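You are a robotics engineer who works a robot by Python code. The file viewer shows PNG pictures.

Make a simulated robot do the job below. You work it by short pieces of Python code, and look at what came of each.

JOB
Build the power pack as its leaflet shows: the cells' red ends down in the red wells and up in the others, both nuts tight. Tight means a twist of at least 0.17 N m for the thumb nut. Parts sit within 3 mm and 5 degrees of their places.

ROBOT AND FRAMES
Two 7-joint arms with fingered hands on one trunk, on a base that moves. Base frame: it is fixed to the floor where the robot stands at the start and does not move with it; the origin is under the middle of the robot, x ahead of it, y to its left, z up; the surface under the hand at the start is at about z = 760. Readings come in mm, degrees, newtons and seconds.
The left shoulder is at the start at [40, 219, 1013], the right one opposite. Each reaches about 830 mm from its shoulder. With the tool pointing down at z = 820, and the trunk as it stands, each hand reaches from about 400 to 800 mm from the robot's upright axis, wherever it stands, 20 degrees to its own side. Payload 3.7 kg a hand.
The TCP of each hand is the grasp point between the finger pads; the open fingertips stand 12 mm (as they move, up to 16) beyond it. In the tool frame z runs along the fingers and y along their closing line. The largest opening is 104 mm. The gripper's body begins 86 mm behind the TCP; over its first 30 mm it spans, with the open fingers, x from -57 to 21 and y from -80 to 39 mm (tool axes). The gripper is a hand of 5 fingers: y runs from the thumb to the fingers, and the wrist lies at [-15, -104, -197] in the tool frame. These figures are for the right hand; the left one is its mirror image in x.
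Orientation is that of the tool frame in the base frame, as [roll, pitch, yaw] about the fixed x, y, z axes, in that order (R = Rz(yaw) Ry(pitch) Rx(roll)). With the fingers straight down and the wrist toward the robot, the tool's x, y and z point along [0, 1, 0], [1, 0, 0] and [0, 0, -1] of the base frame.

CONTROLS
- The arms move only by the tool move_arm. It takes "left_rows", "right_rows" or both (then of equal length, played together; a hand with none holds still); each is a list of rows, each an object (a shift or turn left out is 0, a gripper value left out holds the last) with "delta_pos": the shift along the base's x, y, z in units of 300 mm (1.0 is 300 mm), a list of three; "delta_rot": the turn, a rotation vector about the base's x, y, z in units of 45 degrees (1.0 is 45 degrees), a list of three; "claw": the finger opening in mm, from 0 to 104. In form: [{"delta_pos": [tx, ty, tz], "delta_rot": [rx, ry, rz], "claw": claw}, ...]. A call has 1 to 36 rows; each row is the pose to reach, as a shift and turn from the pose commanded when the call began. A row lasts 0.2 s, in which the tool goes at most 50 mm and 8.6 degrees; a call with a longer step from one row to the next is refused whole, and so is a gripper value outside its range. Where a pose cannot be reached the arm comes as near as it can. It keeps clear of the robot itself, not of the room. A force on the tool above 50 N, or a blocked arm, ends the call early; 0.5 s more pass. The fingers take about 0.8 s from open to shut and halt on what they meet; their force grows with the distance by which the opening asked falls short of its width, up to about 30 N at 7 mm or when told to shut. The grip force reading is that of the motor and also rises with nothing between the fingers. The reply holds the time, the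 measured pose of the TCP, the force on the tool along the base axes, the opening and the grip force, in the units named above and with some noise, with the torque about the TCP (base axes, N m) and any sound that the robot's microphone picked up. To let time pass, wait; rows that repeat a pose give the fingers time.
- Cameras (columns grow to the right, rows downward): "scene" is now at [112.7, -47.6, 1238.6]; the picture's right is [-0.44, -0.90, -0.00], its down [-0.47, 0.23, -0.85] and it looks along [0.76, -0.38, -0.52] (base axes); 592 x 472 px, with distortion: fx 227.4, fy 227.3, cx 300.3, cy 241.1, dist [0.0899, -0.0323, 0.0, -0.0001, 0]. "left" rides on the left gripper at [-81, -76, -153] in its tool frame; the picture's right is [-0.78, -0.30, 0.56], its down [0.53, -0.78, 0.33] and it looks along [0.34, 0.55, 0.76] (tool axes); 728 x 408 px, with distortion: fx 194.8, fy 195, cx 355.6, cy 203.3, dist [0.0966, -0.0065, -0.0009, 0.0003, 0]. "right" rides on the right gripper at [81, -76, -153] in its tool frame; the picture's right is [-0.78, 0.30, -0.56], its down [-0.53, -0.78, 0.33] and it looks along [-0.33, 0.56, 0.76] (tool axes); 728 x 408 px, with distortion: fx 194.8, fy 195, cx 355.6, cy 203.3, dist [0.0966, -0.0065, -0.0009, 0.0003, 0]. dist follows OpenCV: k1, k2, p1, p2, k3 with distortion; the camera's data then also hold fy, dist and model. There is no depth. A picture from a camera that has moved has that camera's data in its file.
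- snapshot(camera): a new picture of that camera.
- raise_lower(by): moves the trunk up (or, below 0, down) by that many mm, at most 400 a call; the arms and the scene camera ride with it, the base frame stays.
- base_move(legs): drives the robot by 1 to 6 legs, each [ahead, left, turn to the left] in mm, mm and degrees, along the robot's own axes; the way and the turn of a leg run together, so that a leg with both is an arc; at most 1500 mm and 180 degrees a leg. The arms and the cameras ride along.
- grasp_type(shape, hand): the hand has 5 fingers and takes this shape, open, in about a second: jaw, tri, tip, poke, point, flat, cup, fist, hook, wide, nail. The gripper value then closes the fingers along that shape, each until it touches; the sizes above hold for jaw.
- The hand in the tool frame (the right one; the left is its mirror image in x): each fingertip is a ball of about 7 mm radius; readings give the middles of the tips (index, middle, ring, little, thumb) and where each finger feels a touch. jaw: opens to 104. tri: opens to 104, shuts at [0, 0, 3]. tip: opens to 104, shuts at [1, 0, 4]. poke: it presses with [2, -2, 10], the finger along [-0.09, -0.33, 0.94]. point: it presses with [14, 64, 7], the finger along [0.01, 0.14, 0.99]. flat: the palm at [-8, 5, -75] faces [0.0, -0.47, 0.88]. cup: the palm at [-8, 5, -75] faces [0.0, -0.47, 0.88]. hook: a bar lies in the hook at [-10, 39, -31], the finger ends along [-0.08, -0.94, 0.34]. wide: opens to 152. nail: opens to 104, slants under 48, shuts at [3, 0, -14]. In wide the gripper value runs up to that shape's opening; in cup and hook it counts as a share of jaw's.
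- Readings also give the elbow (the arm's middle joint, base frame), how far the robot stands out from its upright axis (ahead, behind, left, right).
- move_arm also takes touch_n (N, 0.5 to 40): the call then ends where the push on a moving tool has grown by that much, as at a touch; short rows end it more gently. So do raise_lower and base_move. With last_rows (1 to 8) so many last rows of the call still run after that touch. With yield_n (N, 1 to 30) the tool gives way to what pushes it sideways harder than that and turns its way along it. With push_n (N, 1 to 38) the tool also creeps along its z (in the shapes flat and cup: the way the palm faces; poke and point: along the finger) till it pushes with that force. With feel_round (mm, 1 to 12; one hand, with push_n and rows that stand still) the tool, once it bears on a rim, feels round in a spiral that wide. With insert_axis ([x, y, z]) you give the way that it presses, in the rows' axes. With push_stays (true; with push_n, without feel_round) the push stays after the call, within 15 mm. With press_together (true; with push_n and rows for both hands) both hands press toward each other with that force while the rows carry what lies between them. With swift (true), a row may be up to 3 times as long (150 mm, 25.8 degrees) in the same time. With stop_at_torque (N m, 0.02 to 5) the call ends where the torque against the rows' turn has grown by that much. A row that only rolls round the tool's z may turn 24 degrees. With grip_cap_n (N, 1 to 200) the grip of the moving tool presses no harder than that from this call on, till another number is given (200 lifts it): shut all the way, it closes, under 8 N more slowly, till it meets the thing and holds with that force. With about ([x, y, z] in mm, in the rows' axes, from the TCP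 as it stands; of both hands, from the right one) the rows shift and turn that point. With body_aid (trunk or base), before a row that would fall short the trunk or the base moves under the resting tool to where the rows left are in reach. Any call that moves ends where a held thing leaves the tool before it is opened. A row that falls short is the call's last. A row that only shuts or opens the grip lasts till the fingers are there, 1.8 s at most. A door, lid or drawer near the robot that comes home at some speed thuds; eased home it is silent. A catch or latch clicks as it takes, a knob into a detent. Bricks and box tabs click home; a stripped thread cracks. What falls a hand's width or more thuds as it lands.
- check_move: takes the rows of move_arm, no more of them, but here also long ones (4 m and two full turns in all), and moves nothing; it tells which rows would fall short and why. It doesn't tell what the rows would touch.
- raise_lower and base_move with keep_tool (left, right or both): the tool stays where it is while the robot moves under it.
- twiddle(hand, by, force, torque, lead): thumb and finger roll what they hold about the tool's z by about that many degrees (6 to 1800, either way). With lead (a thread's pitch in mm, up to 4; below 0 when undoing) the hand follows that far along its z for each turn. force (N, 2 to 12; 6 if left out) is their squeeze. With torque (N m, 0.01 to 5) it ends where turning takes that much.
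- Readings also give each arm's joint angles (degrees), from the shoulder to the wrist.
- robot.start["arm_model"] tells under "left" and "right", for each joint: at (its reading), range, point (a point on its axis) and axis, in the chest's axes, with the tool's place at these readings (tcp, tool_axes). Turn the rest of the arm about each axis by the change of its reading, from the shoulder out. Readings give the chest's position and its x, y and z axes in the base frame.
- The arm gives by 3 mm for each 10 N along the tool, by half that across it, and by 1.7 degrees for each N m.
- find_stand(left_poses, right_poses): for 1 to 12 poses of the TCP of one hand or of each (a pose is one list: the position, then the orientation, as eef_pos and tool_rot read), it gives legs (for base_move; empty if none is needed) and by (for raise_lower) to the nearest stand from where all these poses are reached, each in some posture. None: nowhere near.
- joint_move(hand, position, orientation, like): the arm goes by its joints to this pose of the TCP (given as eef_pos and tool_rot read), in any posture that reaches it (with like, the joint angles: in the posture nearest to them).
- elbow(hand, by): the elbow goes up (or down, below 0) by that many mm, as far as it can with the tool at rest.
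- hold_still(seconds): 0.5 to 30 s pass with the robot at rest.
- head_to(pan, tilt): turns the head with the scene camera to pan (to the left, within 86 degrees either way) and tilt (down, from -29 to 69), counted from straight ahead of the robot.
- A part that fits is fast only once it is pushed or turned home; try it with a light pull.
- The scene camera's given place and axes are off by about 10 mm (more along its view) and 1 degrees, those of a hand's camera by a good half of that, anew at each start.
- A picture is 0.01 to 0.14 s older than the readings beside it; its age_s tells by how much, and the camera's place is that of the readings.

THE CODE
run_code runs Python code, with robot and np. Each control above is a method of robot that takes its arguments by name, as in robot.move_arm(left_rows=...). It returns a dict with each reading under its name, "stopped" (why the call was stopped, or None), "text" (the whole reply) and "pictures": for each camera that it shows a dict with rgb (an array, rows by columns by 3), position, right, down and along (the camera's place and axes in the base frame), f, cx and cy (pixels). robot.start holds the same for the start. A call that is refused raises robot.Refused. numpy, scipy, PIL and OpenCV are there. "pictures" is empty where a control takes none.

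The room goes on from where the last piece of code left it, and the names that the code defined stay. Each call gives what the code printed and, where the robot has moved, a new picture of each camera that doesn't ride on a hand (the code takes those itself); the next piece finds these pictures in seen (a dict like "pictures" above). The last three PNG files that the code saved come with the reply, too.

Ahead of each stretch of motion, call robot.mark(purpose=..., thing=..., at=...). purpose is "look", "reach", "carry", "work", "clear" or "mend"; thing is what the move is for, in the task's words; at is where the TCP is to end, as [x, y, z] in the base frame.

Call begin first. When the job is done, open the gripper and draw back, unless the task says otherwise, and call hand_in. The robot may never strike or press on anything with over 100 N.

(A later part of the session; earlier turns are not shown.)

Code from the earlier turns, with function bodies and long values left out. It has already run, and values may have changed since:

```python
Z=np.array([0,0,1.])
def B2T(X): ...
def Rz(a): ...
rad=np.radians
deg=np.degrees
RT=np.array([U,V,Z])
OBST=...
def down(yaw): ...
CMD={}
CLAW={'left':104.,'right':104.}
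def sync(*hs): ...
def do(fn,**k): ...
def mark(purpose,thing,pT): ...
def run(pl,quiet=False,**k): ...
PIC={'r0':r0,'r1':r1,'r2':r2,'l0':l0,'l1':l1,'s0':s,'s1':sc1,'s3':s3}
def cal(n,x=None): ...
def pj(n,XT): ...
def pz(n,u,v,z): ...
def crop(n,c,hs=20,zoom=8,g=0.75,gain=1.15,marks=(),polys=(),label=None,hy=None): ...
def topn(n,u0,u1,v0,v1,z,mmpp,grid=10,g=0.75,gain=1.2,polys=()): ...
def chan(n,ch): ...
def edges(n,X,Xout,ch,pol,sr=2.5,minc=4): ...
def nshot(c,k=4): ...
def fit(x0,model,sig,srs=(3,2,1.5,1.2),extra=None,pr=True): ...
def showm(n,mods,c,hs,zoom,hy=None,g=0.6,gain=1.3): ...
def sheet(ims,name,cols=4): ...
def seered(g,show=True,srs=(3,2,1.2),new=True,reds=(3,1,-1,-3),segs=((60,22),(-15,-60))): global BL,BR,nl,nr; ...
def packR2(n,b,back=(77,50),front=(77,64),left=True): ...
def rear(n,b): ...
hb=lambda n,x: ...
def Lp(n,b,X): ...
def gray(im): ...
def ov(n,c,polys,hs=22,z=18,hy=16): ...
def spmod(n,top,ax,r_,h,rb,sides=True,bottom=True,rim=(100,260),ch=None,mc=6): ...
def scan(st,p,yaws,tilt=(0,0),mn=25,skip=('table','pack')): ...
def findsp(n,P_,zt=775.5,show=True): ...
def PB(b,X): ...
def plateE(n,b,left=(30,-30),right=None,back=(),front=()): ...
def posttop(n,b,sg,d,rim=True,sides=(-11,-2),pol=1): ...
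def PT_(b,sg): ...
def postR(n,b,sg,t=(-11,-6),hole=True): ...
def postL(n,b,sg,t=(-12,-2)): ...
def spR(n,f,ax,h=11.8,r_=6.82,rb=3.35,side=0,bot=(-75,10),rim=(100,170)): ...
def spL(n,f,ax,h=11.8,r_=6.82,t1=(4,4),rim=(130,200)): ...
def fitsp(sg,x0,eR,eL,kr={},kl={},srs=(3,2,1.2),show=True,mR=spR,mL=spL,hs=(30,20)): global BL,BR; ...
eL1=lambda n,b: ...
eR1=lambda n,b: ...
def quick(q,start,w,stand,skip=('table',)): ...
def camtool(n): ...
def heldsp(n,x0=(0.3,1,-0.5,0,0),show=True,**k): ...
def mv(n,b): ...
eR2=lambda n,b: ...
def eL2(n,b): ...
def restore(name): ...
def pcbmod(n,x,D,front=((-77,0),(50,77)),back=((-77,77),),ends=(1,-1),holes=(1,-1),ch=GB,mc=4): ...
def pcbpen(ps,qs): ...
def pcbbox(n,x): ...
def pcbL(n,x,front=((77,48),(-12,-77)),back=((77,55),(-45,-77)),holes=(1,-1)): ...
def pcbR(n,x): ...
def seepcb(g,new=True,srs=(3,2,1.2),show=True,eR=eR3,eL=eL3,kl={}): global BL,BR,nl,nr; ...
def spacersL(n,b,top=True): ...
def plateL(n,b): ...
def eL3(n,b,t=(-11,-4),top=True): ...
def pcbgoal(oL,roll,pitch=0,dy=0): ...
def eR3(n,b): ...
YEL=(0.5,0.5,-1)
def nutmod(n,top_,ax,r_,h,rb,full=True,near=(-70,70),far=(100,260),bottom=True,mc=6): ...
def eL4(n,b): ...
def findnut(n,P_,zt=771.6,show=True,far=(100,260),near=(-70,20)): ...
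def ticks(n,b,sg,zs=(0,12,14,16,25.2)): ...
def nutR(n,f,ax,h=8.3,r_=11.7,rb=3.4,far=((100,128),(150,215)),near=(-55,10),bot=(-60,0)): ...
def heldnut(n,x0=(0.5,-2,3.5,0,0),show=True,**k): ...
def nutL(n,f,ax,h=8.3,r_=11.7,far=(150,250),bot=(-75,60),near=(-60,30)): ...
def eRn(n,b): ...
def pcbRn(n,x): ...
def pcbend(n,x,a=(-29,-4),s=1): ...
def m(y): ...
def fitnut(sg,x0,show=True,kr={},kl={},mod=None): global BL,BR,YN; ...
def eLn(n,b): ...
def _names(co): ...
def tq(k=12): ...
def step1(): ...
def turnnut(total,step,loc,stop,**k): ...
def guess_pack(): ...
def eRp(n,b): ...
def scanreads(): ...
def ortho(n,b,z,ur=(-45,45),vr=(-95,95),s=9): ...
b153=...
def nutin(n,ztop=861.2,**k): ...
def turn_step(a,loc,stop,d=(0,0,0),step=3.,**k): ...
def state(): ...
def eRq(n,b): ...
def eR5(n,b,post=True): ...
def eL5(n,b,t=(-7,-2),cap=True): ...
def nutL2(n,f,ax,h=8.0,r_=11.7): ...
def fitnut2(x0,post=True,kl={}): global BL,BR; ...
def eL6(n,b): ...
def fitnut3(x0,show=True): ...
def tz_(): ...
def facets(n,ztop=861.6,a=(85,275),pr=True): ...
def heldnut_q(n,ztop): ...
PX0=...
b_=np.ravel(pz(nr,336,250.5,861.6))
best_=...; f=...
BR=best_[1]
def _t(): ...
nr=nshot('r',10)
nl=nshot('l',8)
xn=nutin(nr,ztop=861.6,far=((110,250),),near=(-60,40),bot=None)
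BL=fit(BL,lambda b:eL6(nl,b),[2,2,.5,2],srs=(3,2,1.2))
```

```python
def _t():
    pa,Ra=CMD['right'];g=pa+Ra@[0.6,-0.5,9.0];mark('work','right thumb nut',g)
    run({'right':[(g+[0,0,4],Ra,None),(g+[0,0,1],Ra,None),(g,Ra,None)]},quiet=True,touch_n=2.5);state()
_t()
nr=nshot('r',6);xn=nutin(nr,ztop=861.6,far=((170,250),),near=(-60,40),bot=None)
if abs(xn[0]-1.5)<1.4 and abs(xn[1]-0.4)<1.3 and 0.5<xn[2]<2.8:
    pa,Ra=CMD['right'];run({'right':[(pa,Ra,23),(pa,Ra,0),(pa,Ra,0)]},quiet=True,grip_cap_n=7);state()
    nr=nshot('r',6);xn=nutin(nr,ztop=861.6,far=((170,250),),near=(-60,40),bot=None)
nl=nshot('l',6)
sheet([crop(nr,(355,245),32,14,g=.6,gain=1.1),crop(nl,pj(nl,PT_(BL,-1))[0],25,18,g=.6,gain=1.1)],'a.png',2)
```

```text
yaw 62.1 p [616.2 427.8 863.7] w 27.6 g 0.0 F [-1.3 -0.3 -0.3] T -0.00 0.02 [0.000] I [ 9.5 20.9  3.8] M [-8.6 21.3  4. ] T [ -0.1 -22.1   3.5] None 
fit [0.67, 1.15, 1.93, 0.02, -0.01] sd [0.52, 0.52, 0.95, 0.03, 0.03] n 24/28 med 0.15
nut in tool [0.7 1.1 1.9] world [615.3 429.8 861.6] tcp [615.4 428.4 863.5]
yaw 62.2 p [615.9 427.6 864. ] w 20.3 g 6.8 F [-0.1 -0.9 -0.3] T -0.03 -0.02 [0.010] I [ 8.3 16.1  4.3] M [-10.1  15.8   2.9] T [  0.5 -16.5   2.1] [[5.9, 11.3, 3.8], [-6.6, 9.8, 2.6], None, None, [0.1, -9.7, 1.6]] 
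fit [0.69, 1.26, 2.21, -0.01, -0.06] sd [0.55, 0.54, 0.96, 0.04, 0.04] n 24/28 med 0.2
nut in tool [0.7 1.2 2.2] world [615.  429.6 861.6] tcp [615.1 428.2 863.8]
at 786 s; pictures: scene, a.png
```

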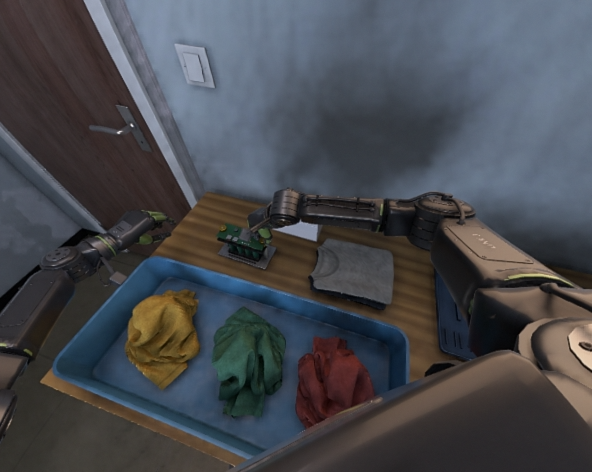

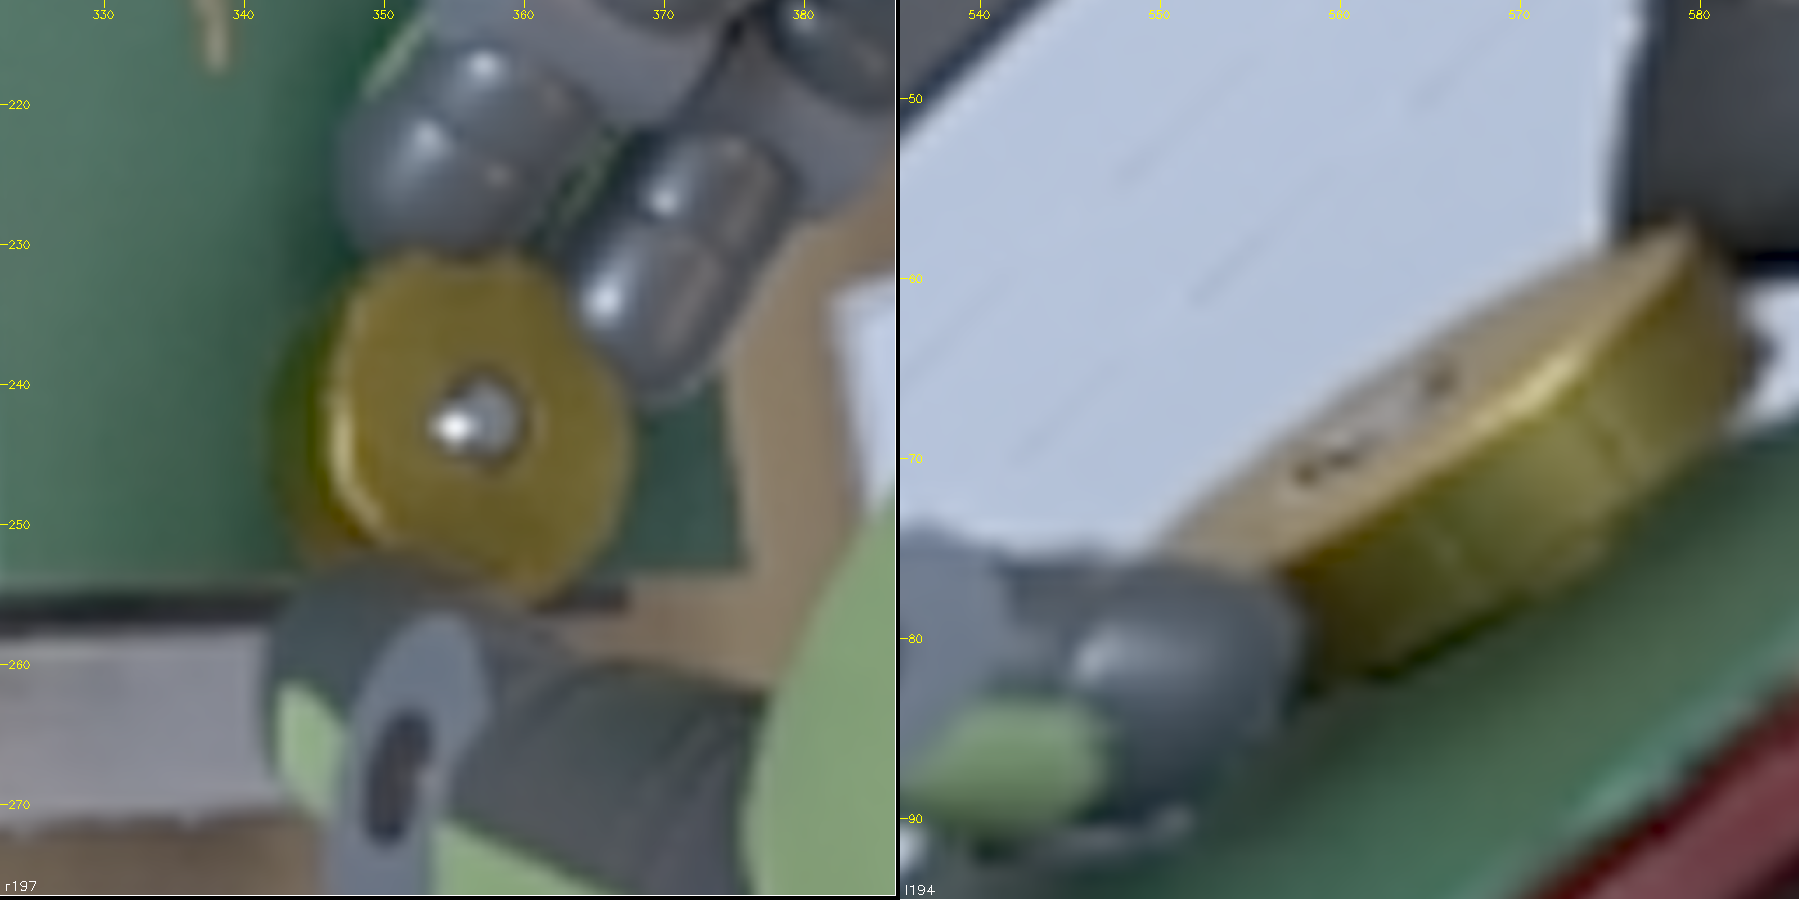

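```python
LOG=['l194']
def stepn(a,cap,d_=(0,0,0),loc=(-0.3,1.2,0),lim=0.27):
    Tz,F=tz_();r=turn_step(a,loc,max(0.1,lim-Tz),d=d_,step=2.7,grip_cap_n=cap);Tz,F=tz_();LOG.append(nshot('l',6));ft=np.array(r['right_fingertips'])
    return not(r['stopped'] or Tz>0.205 or abs(ft[4][0])>3.5 or np.linalg.norm(F[:2])>6 or abs(F[2])>4 or r['right_width']<9)
def showlog(k=6):
    c=pj(LOG[-1],PT_(BL,-1))[0]+[2,0];sheet([crop(n_,c,20,15,hy=16,g=.7,gain=1.5) for n_ in LOG[-k:]],'a.png',3)
for a_,cap_,d_ in ((8,10,(-0.4,0,0.7)),(7,14,(0,0,0)),(6,19,(0,0,0))):
    if not stepn(a_,cap_,d_): break
showlog()
```

```text
yaw 54.1 p [615.9 427.8 863.7] w 17.8 g 10.2 F [ 0.4 -3.  -0.8] T 0.01 0.00 [-0.020] I [ 7.4 14.8  3.5] M [-8.8 14.7  3.1] T [ -0.7 -14.8   3.2] [[5.5, 10.1, 3.8], [-6.6, 11.6, 3.0], None, None, [-2.0, -9.6, 2.8]] 
yaw 47.1 p [616.  427.9 863.5] w 16.4 g 14.1 F [ 0.6 -3.1 -1.8] T -0.06 0.01 [-0.070] I [ 8.5 14.1  3.2] M [-8.8 14.7  3.1] T [ -0.7 -14.8   3.2] [[5.7, 9.9, 2.7], [-4.6, 10.5, 2.0], None, None, [-2.0, -9.8, 2.9]] 
yaw 41.3 p [615.9 427.3 863.4] w 15.2 g 19.5 F [ 0.7 -4.6 -0.1] T -0.05 0.02 [-0.090] I [ 8.7 14.   3.2] M [-9.9 14.1  3.6] T [ -1.8 -14.4   1.5] [[5.6, 11.6, 3.0], [-6.6, 10.4, 3.2], None, None, [-2.7, -8.9, 2.5]]
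at 788 s; pictures: scene, a.png
```

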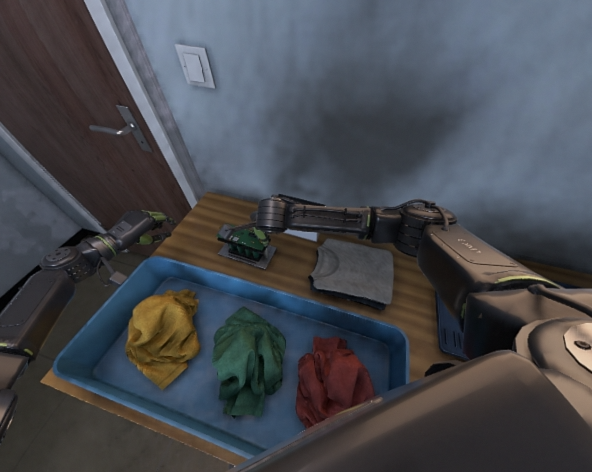

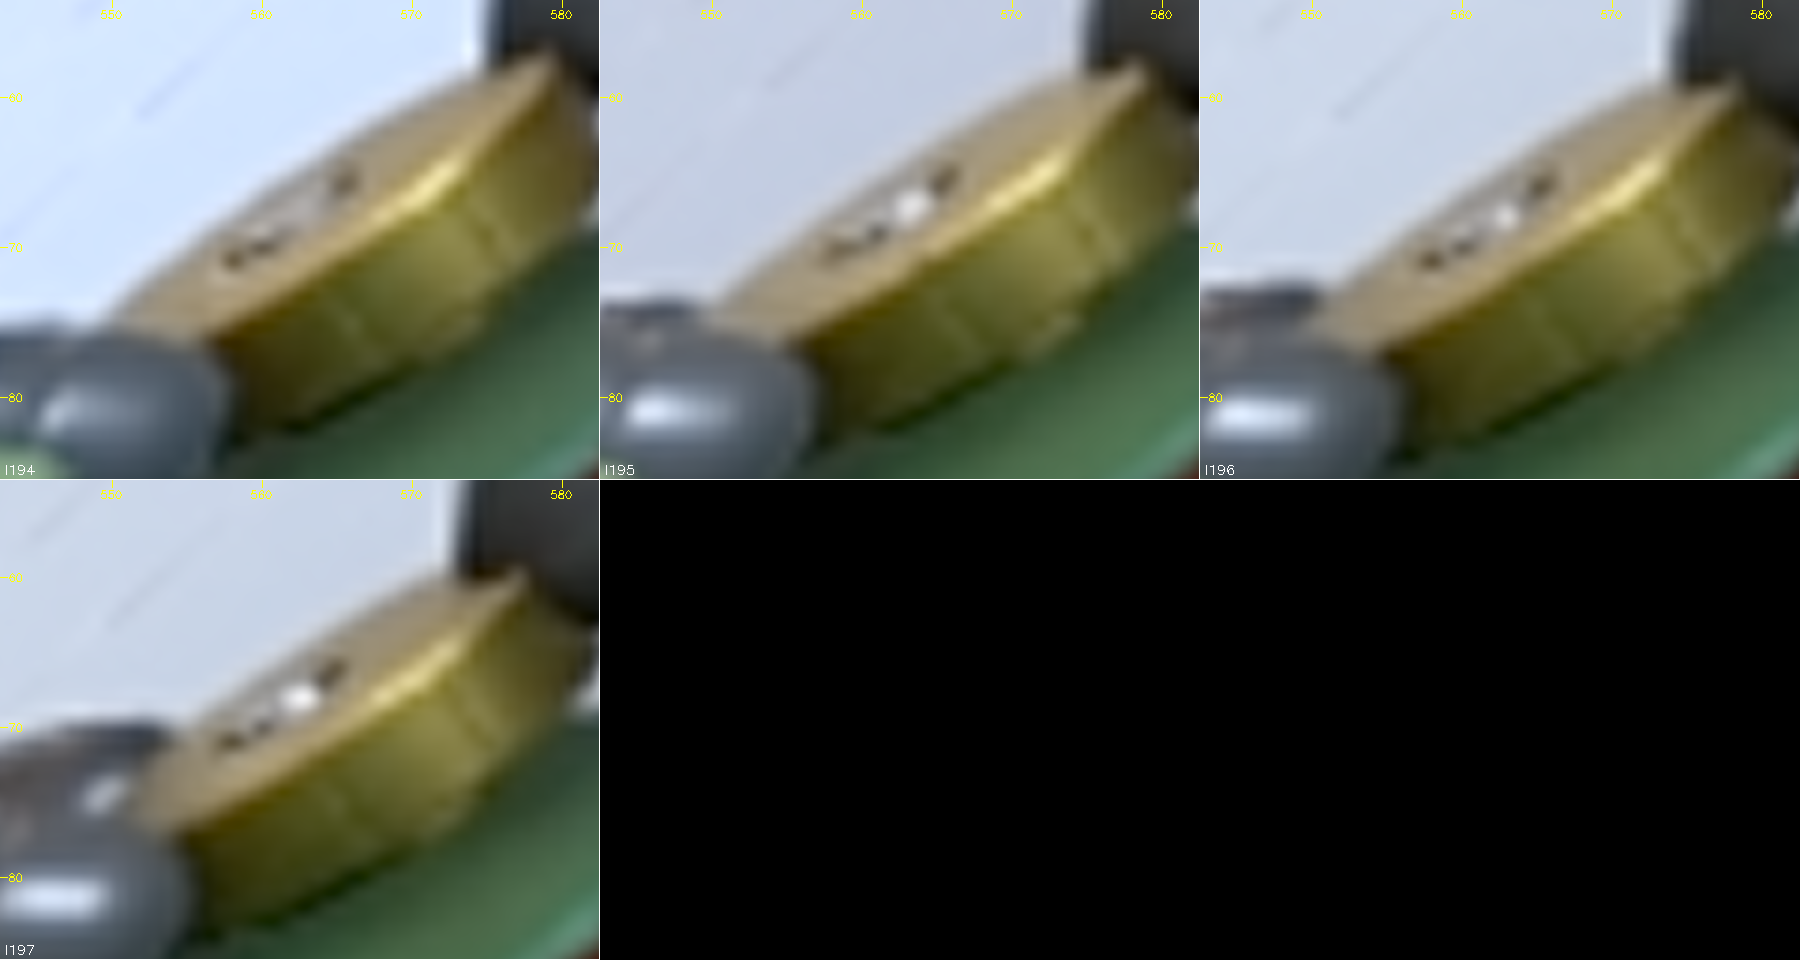

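```python
for a_,cap_,d_ in ((7,19,(0,-0.8,0.2)),(6,19,(0,0,0)),(6,19,(0,0,0))):
    if not stepn(a_,cap_,d_): break
showlog()
```

```text
yaw 34.1 p [615.2 429.5 863.3] w 13.5 g 19.2 F [ 2.3 -0.4 -1.3] T -0.03 -0.01 [-0.190] I [ 9.4 13.3  2.7] M [-9.9 14.1  3.6] T [ -3.1 -12.5   1.5] [[6.0, 11.0, 2.8], [-7.0, 11.0, 2.8], None, None, [-1.7, -9.4, 1.9]] 
yaw 28.5 p [614.7 429.8 863.3] w 13.6 g 18.5 F [ 4.5 -0.8 -2.3] T -0.02 0.01 [-0.270] I [ 9.4 13.3  2.7] M [-9.6 14.8  3.1] T [ -2.  -13.7   2. ] [[6.0, 11.7, 2.2], [-7.2, 11.1, 3.3], None, None, [-1.6, -9.1, 1.9]]
at 790 s; pictures: scene, a.png
```

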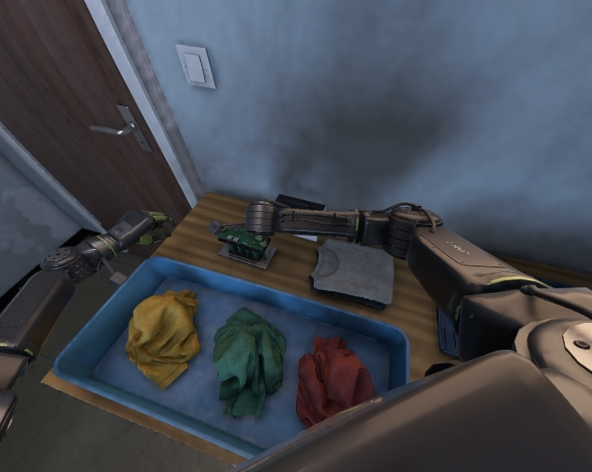

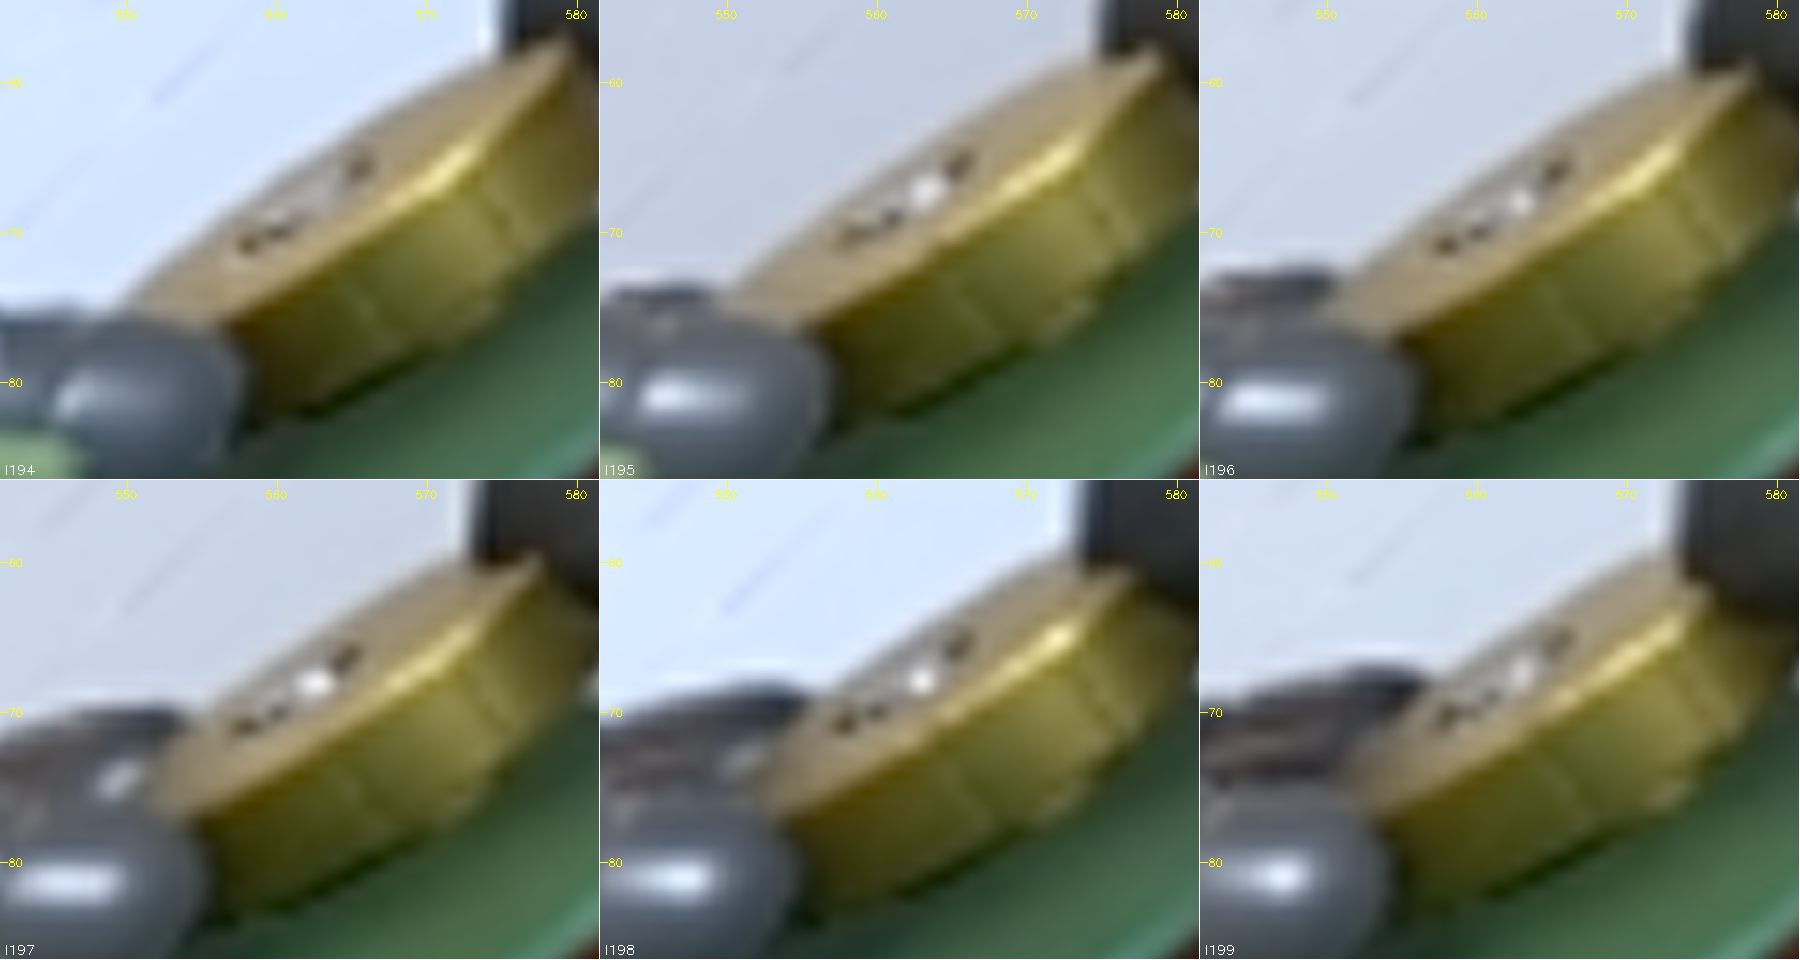

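```python
def _t():
    sync('right');pa,Ra=CMD['right'];mark('clear','right thumb nut',pa+[5,-15,30])
    run({'right':[(pa+[0,0,0.3],Ra,30),(pa+[0,0,0.6],Ra,30),(pa+[0,0,8],Ra,32),(pa+[1,-4,20],down(26),36),(pa+[5,-15,30],down(22),40)]},grip_cap_n=7)
_t()
nr=nshot('r',12);nl=nshot('l',10)
BL=fit(BL,lambda b:eL6(nl,b),[2,2,.5,2],srs=(3,2,1.2));yn=fitnut3([0,0,-7.3,0,0],show=False)
BR=fit(BL+[-3,1.5,0,2],lambda b:eR5(nr,b,False),[3,3,1,1.5],srs=(5,3,1.5))
PX0[nr]=tuple(pj(nr,PT_(BR,-1))[0]);facets(nr)
LOG.append(nl)
ims=[crop(n_,pj(n_,[619.5,564,858])[0]+[-1,1],15,16,g=.7,gain=1.5) for n_ in ('l168','l169','l170','l171','l172','l173','l174','l175')]
sheet(ims+[crop(n_,pj(nl,PT_(BL,-1))[0]+[2,0],20,12,g=.7,gain=1.5) for n_ in ('l193',nl)],'a.png',4)
for n_ in ('r175','r176','r179','r185','r189','r192','r194','r195',nr):
    b={'r175':[623.3,496.8,6,1.4],'r176':[623.1,497.7,6,.8],'r179':[623.3,497,5.9,1],'r185':[624.8,496.5,6,0],'r189':[626.5,496,6.5,0],'r192':[628.5,496,7,0],'r194':[617.8,500.2,-1,0],'r195':[617.3,498.5,-.8,0]}.get(n_,BR)
    PX0[n_]=tuple(pj(n_,PT_(b,1))[0])
    try: a_=facets(n_,861.2,pr=False);print(n_,'left nut phase',round((a_-b[2])%30,1),np.round(PX0[n_]))
    except Exception as e: print(n_,e)
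```

```text
t 793.5 chest [ 143.4  145.1 1222.6] hd 39.7 ["right joints allow a turn about the tool's z of: [110.0, -160.0]"]
  right [622.2 414.6 892.7] err [ 2.5 -0.2 -0.6] [ 0.1 -0.2 -0.6] F [-0.2  0.4  0.1] w 40.8 g 0.1 | q [60, 26, -74, 96, 26, -90, 82] phi 69 clr 83 pack15
fit [619.28, 497.3, -0.28, -1.37] sd [0.57, 0.27, 0.18, 0.22] n 112/158 med 0.17
fit [-0.31, -0.56, -7.43, -0.01, -0.01] sd [0.56, 0.5, 0.22, 0.01, 0.01] n 44/52 med 0.19
fit [618.55, 501.03, -0.43, 2.04] sd [0.33, 0.22, 0.18, 0.67] n 54/66 med 0.12
r198 corner at 20.8 amp 0.09 rms 0.05
r175 left nut phase 20.6 [295. 114.]
r176 left nut phase 21.5 [299. 114.]
r179 left nut phase 26.1 [302. 106.]
r185 left nut phase 22.6 [295. 106.]
r189 left nut phase 22.7 [289. 112.]
r192 left nut phase 24.0 [269. 111.]
r194 left nut phase 25.8 [268. 101.]
r195 left nut phase 14.6 [340. 123.]
r198 left nut phase 27.4 [226. 116.]
at 793 s; pictures: scene, a.png
```

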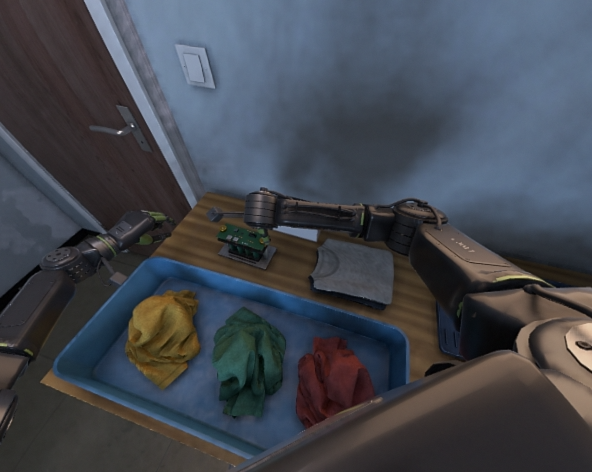

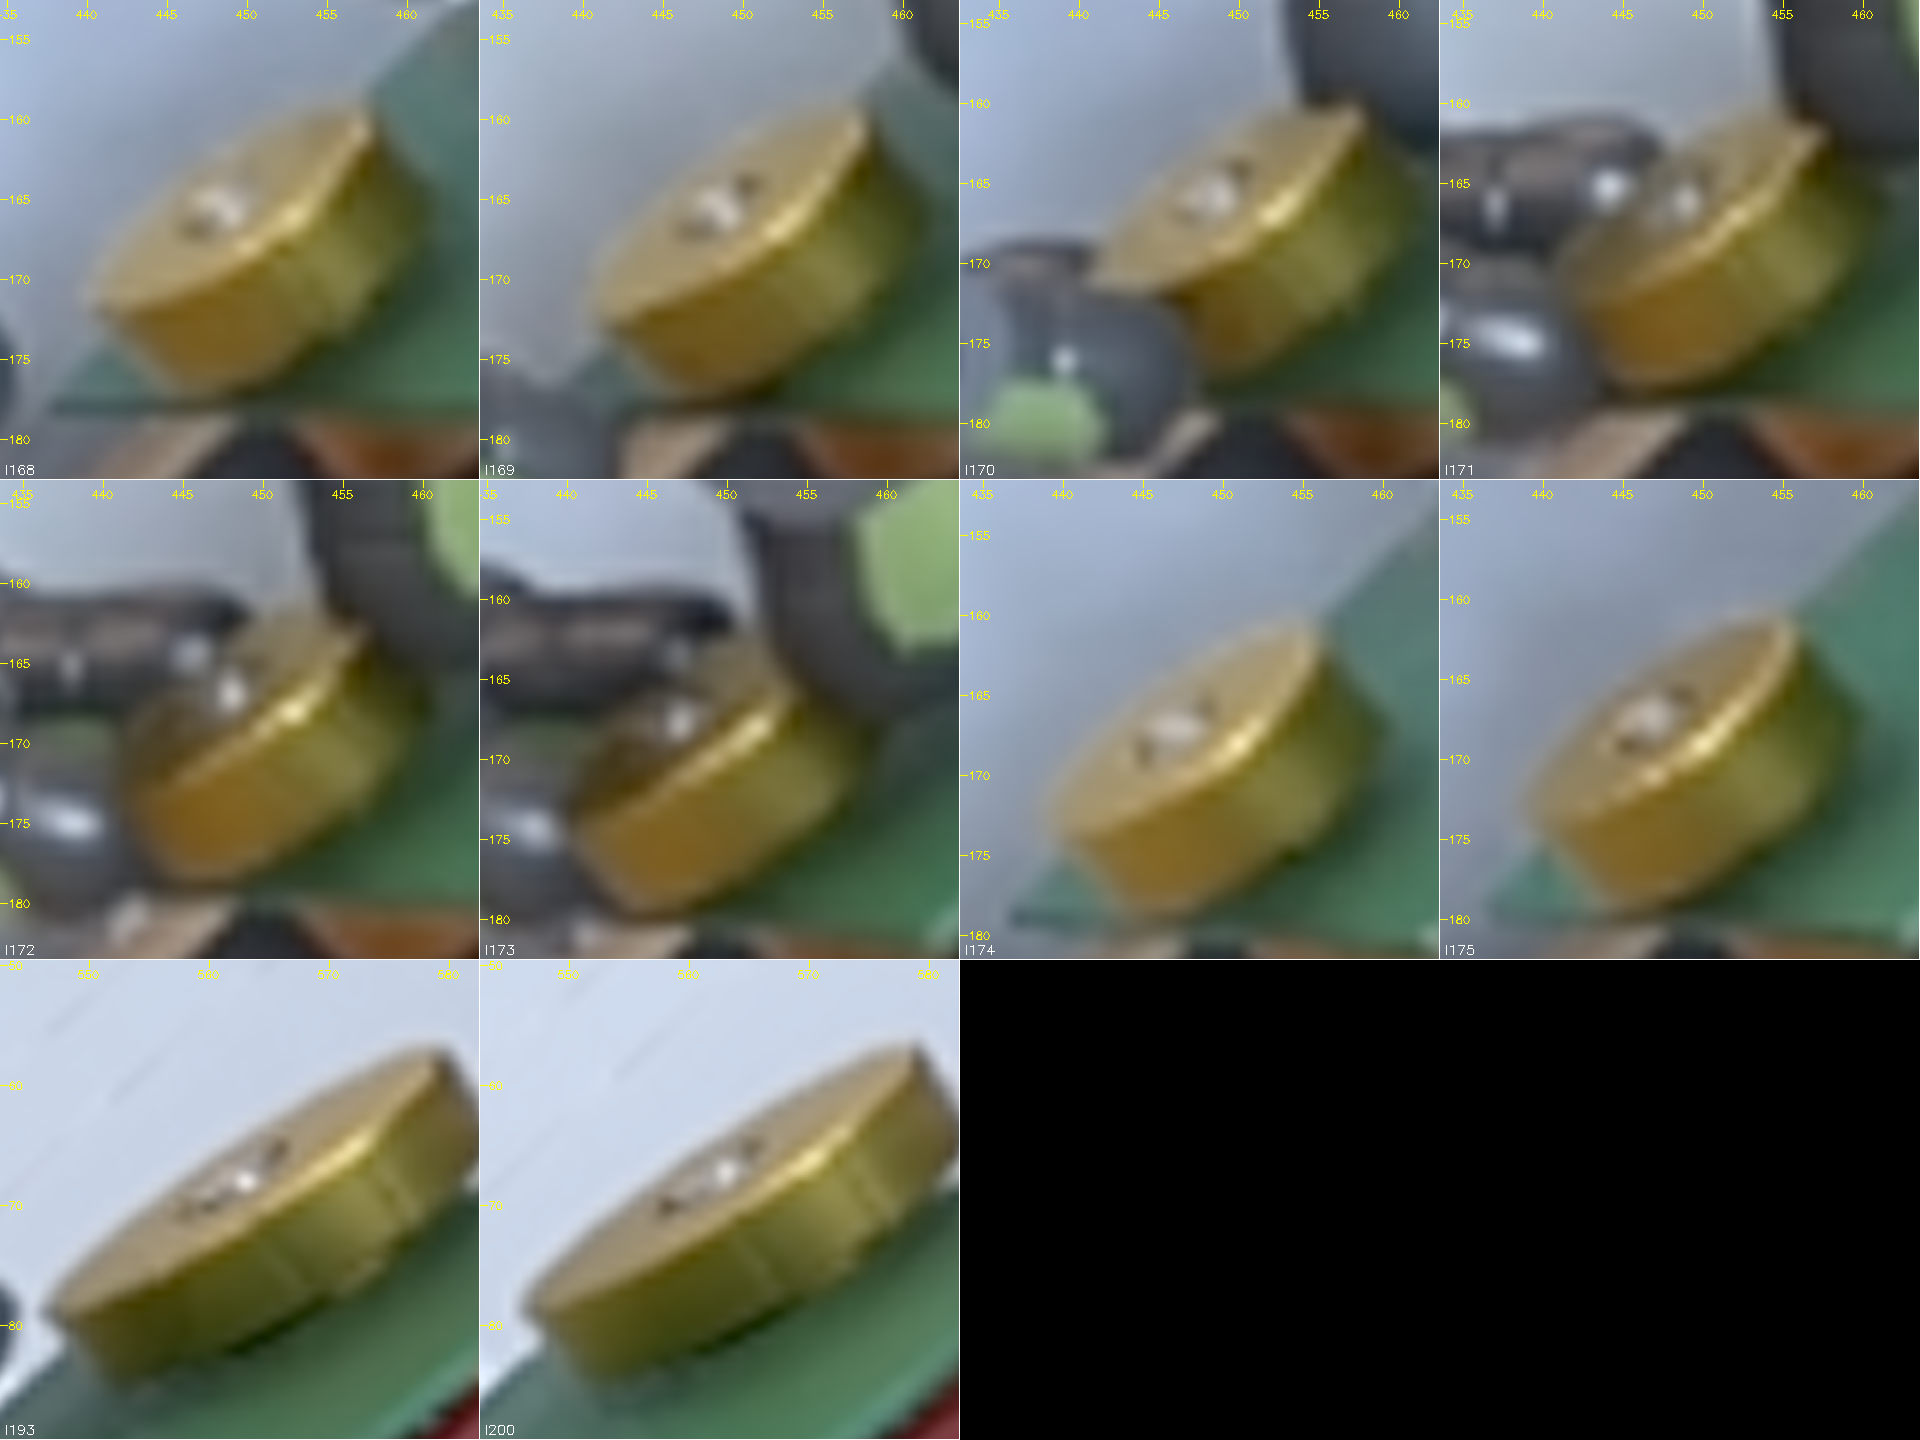

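```python
FU=np.array([714,-458,766.]);L_=[]
for n_ in PIC:
    if n_[0] not in 'r': continue
    try:
        cam=B2T(cal(n_)['position']);P_=pj(n_,FU)[0];al=RT@np.array(cal(n_)['along'])
    except Exception: continue
    if 20<P_[0]<708 and 15<P_[1]<393 and (FU-cam)@al>0 and np.linalg.norm(FU-cam)<330:
        c=P_.astype(int);a=chan(n_,YEL)[c[1]-8:c[1]+9,c[0]-8:c[0]+9].max()
        if a>25: L_.append((n_,int(np.linalg.norm(FU-cam)),round(deg(np.arcsin((cam[2]-766)/np.linalg.norm(FU-cam)))),round(deg(np.arctan2(*(cam-FU)[[1,0]]))),P_.round().tolist()))
print(L_)
sel=sorted(L_,key=lambda l:l[1])[:7]+sorted(L_,key=lambda l:l[2])[:5]
sheet([crop(l[0],l[4],24,10,g=.55,gain=1.3,label='%s d%d el%d az%d'%l[:4]) for l in sel],'a.png',4)
```

```text
[('r23', 316, 35, 113, [252.0, 79.0]), ('r26', 292, 38, 116, [237.0, 87.0]), ('r29', 263, 44, 121, [213.0, 83.0]), ('r30', 240, 37, 120, [222.0, 51.0]), ('r35', 321, 27, 110, [281.0, 27.0]), ('r43', 328, 28, 111, [271.0, 27.0]), ('r53', 261, 58, 116, [224.0, 167.0]), ('r54', 228, 56, 117, [227.0, 145.0]), ('r64', 242, 67, 128, [198.0, 188.0]), ('r65', 212, 64, 129, [194.0, 175.0]), ('r66', 215, 63, 129, [193.0, 170.0]), ('r74', 268, 45, 95, [398.0, 357.0]), ('r75', 253, 40, 95, [423.0, 365.0]), ('r76', 255, 40, 98, [422.0, 354.0]), ('r77', 253, 40, 98, [422.0, 358.0]), ('r78', 249, 39, 98, [428.0, 361.0]), ('r92', 272, 31, 89, [465.0, 323.0]), ('r93', 303, 34, 89, [427.0, 313.0]), ('r94', 306, 31, 89, [434.0, 318.0]), ('r95', 298, 29, 89, [446.0, 321.0]), ('r96', 300, 30, 89, [443.0, 322.0]), ('r97', 303, 30, 89, [443.0, 304.0]), ('r98', 301, 29, 89, [444.0, 306.0]), ('r99', 299, 29, 89, [445.0, 304.0]), ('r100', 315, 32, 89, [430.0, 304.0]), ('r102', 304, 30, 86, [443.0, 298.0]), ('r114', 175, 63, -104, [291.0, 380.0]), ('r117',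 180, 64, -105, [284.0, 379.0]), ('r131', 263, 41, 93, [232.0, 71.0]), ('r132', 251, 37, 92, [240.0, 52.0]), ('r133', 248, 38, 92, [238.0, 52.0]), ('r138', 222, 48, 49, [357.0, 310.0]), ('r139', 204, 43, 50, [376.0, 309.0]), ('r140', 205, 43, 49, [374.0, 314.0]), ('r144', 191, 66, 31, [248.0, 191.0]), ('r145', 169, 63, 29, [256.0, 184.0]), ('r146', 168, 63, 30, [255.0, 183.0]), ('r147', 168, 63, 30, [255.0, 183.0]), ('r148', 182, 65, 30, [252.0, 190.0])]
at 793 s; pictures: a.png
```

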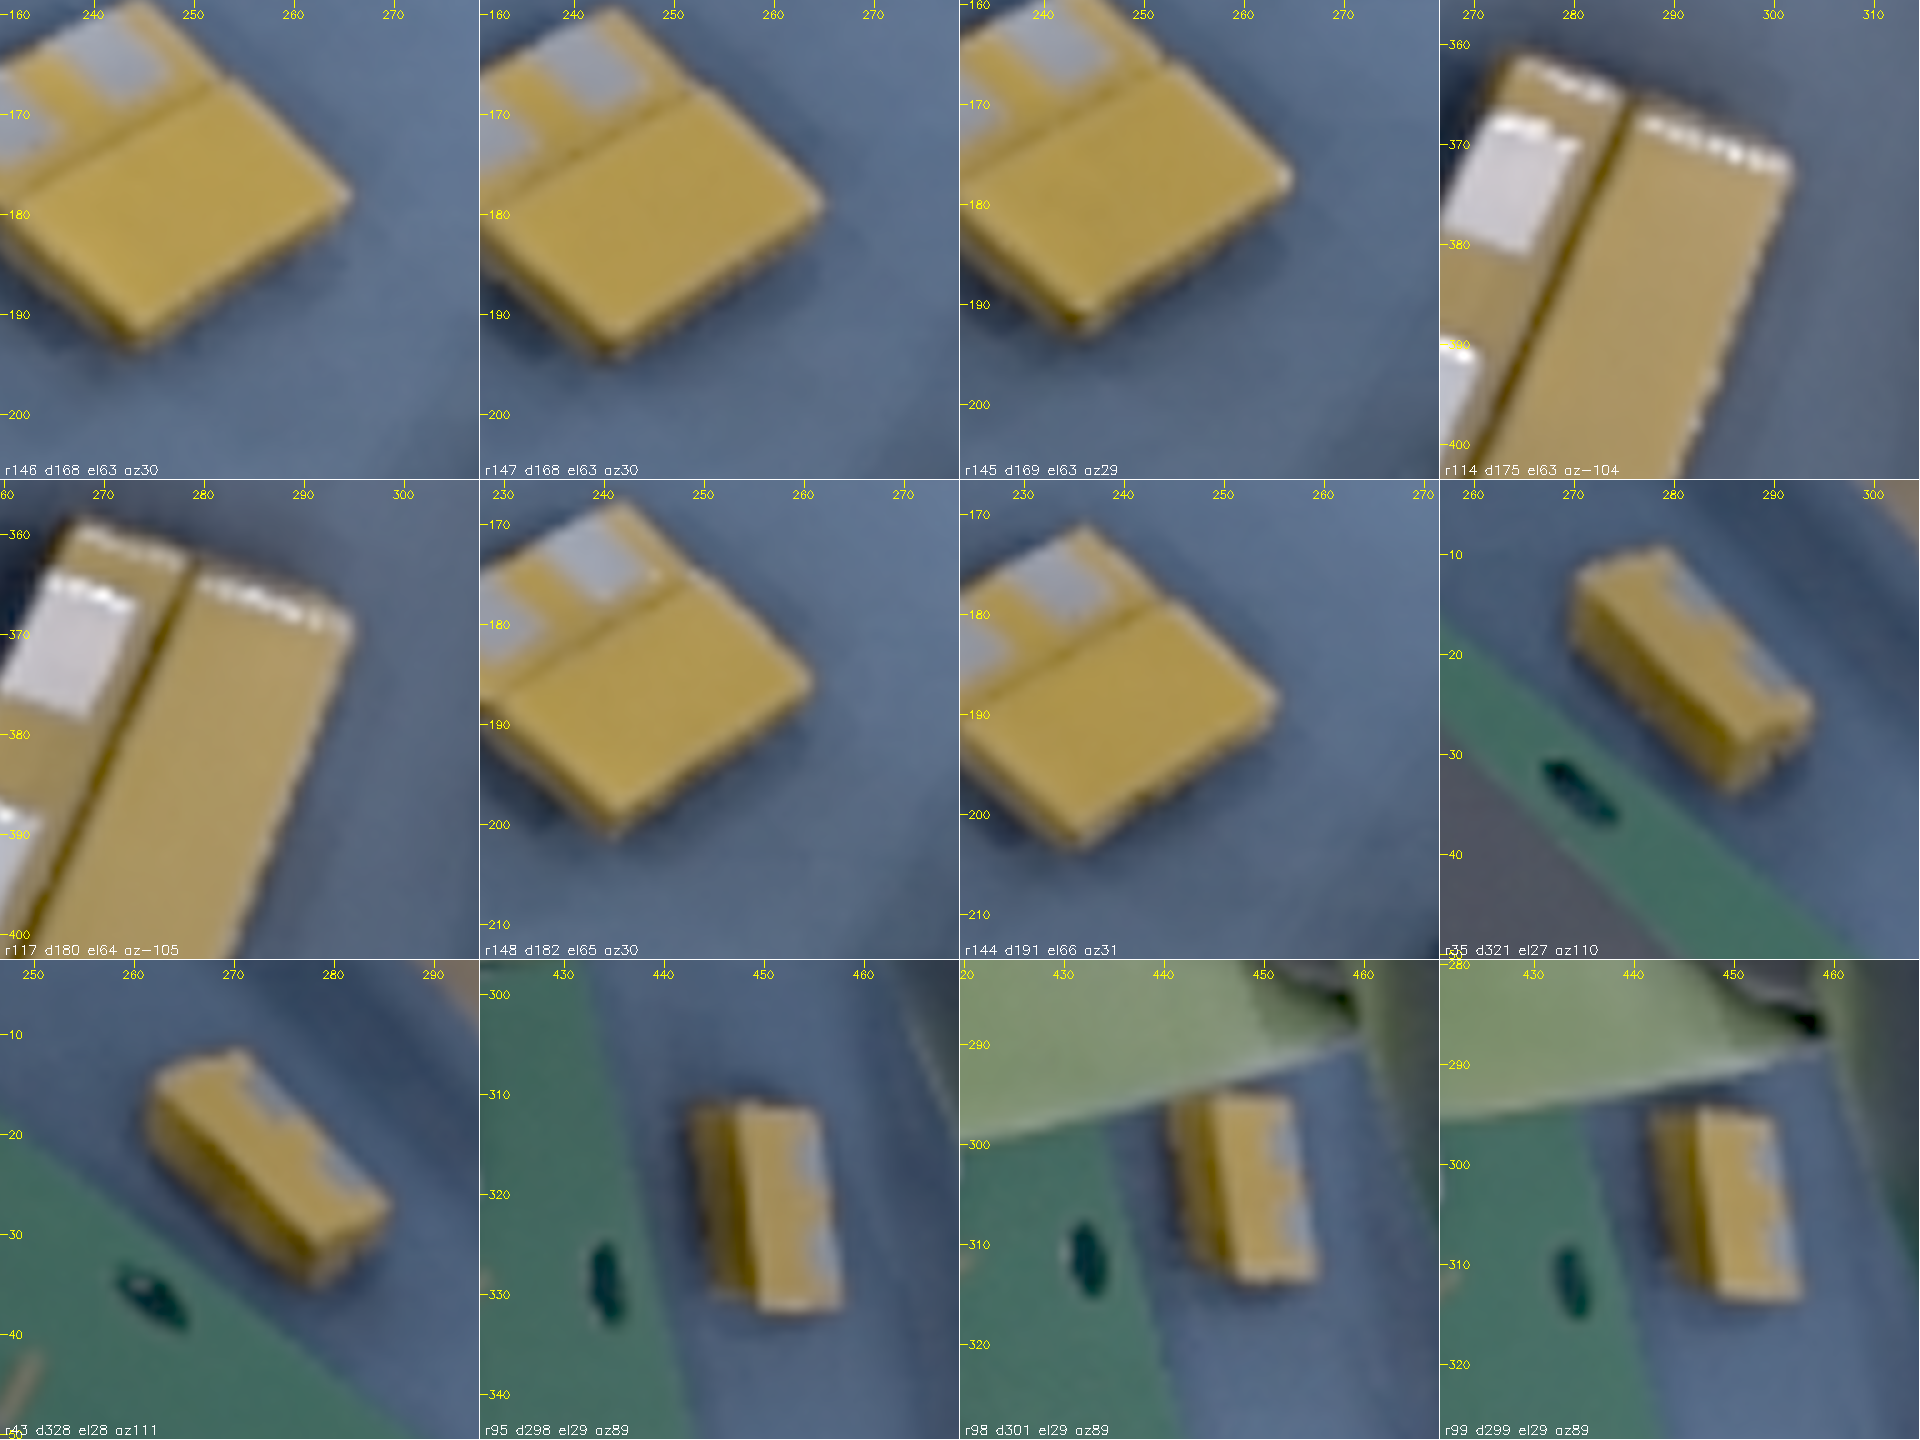

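```python
ims=[topn(n_,690,735,-490,-440,769,0.09,grid=5,g=0.55,gain=1.3) for n_ in ('r146','r114','r139')]
BH={'r175':[623.3,496.8,6.0,1.4],'r194':[617.8,500.2,-1,0.1],'r153':b153,'r198':BR,'r164':[627.9,493.8,8.04,1.1]}
ims+=[crop(n_,pj(n_,PB(BH[n_],[10.5,-28,18]))[0],20,14,hy=18,g=.5,gain=1.5) for n_ in ('r175','r194','r198')]
sheet(ims,'a.png',3)
sheet([crop(n_,pj(n_,PB(b,[10.5,-28,18]))[0],22,14,hy=20,g=.5,gain=1.5) for n_,b in (('r153',b153),('r164',BH['r164']),(nl,BL))],'b.png',3)
```

```text
at 793 s; pictures: a.png, b.png
```

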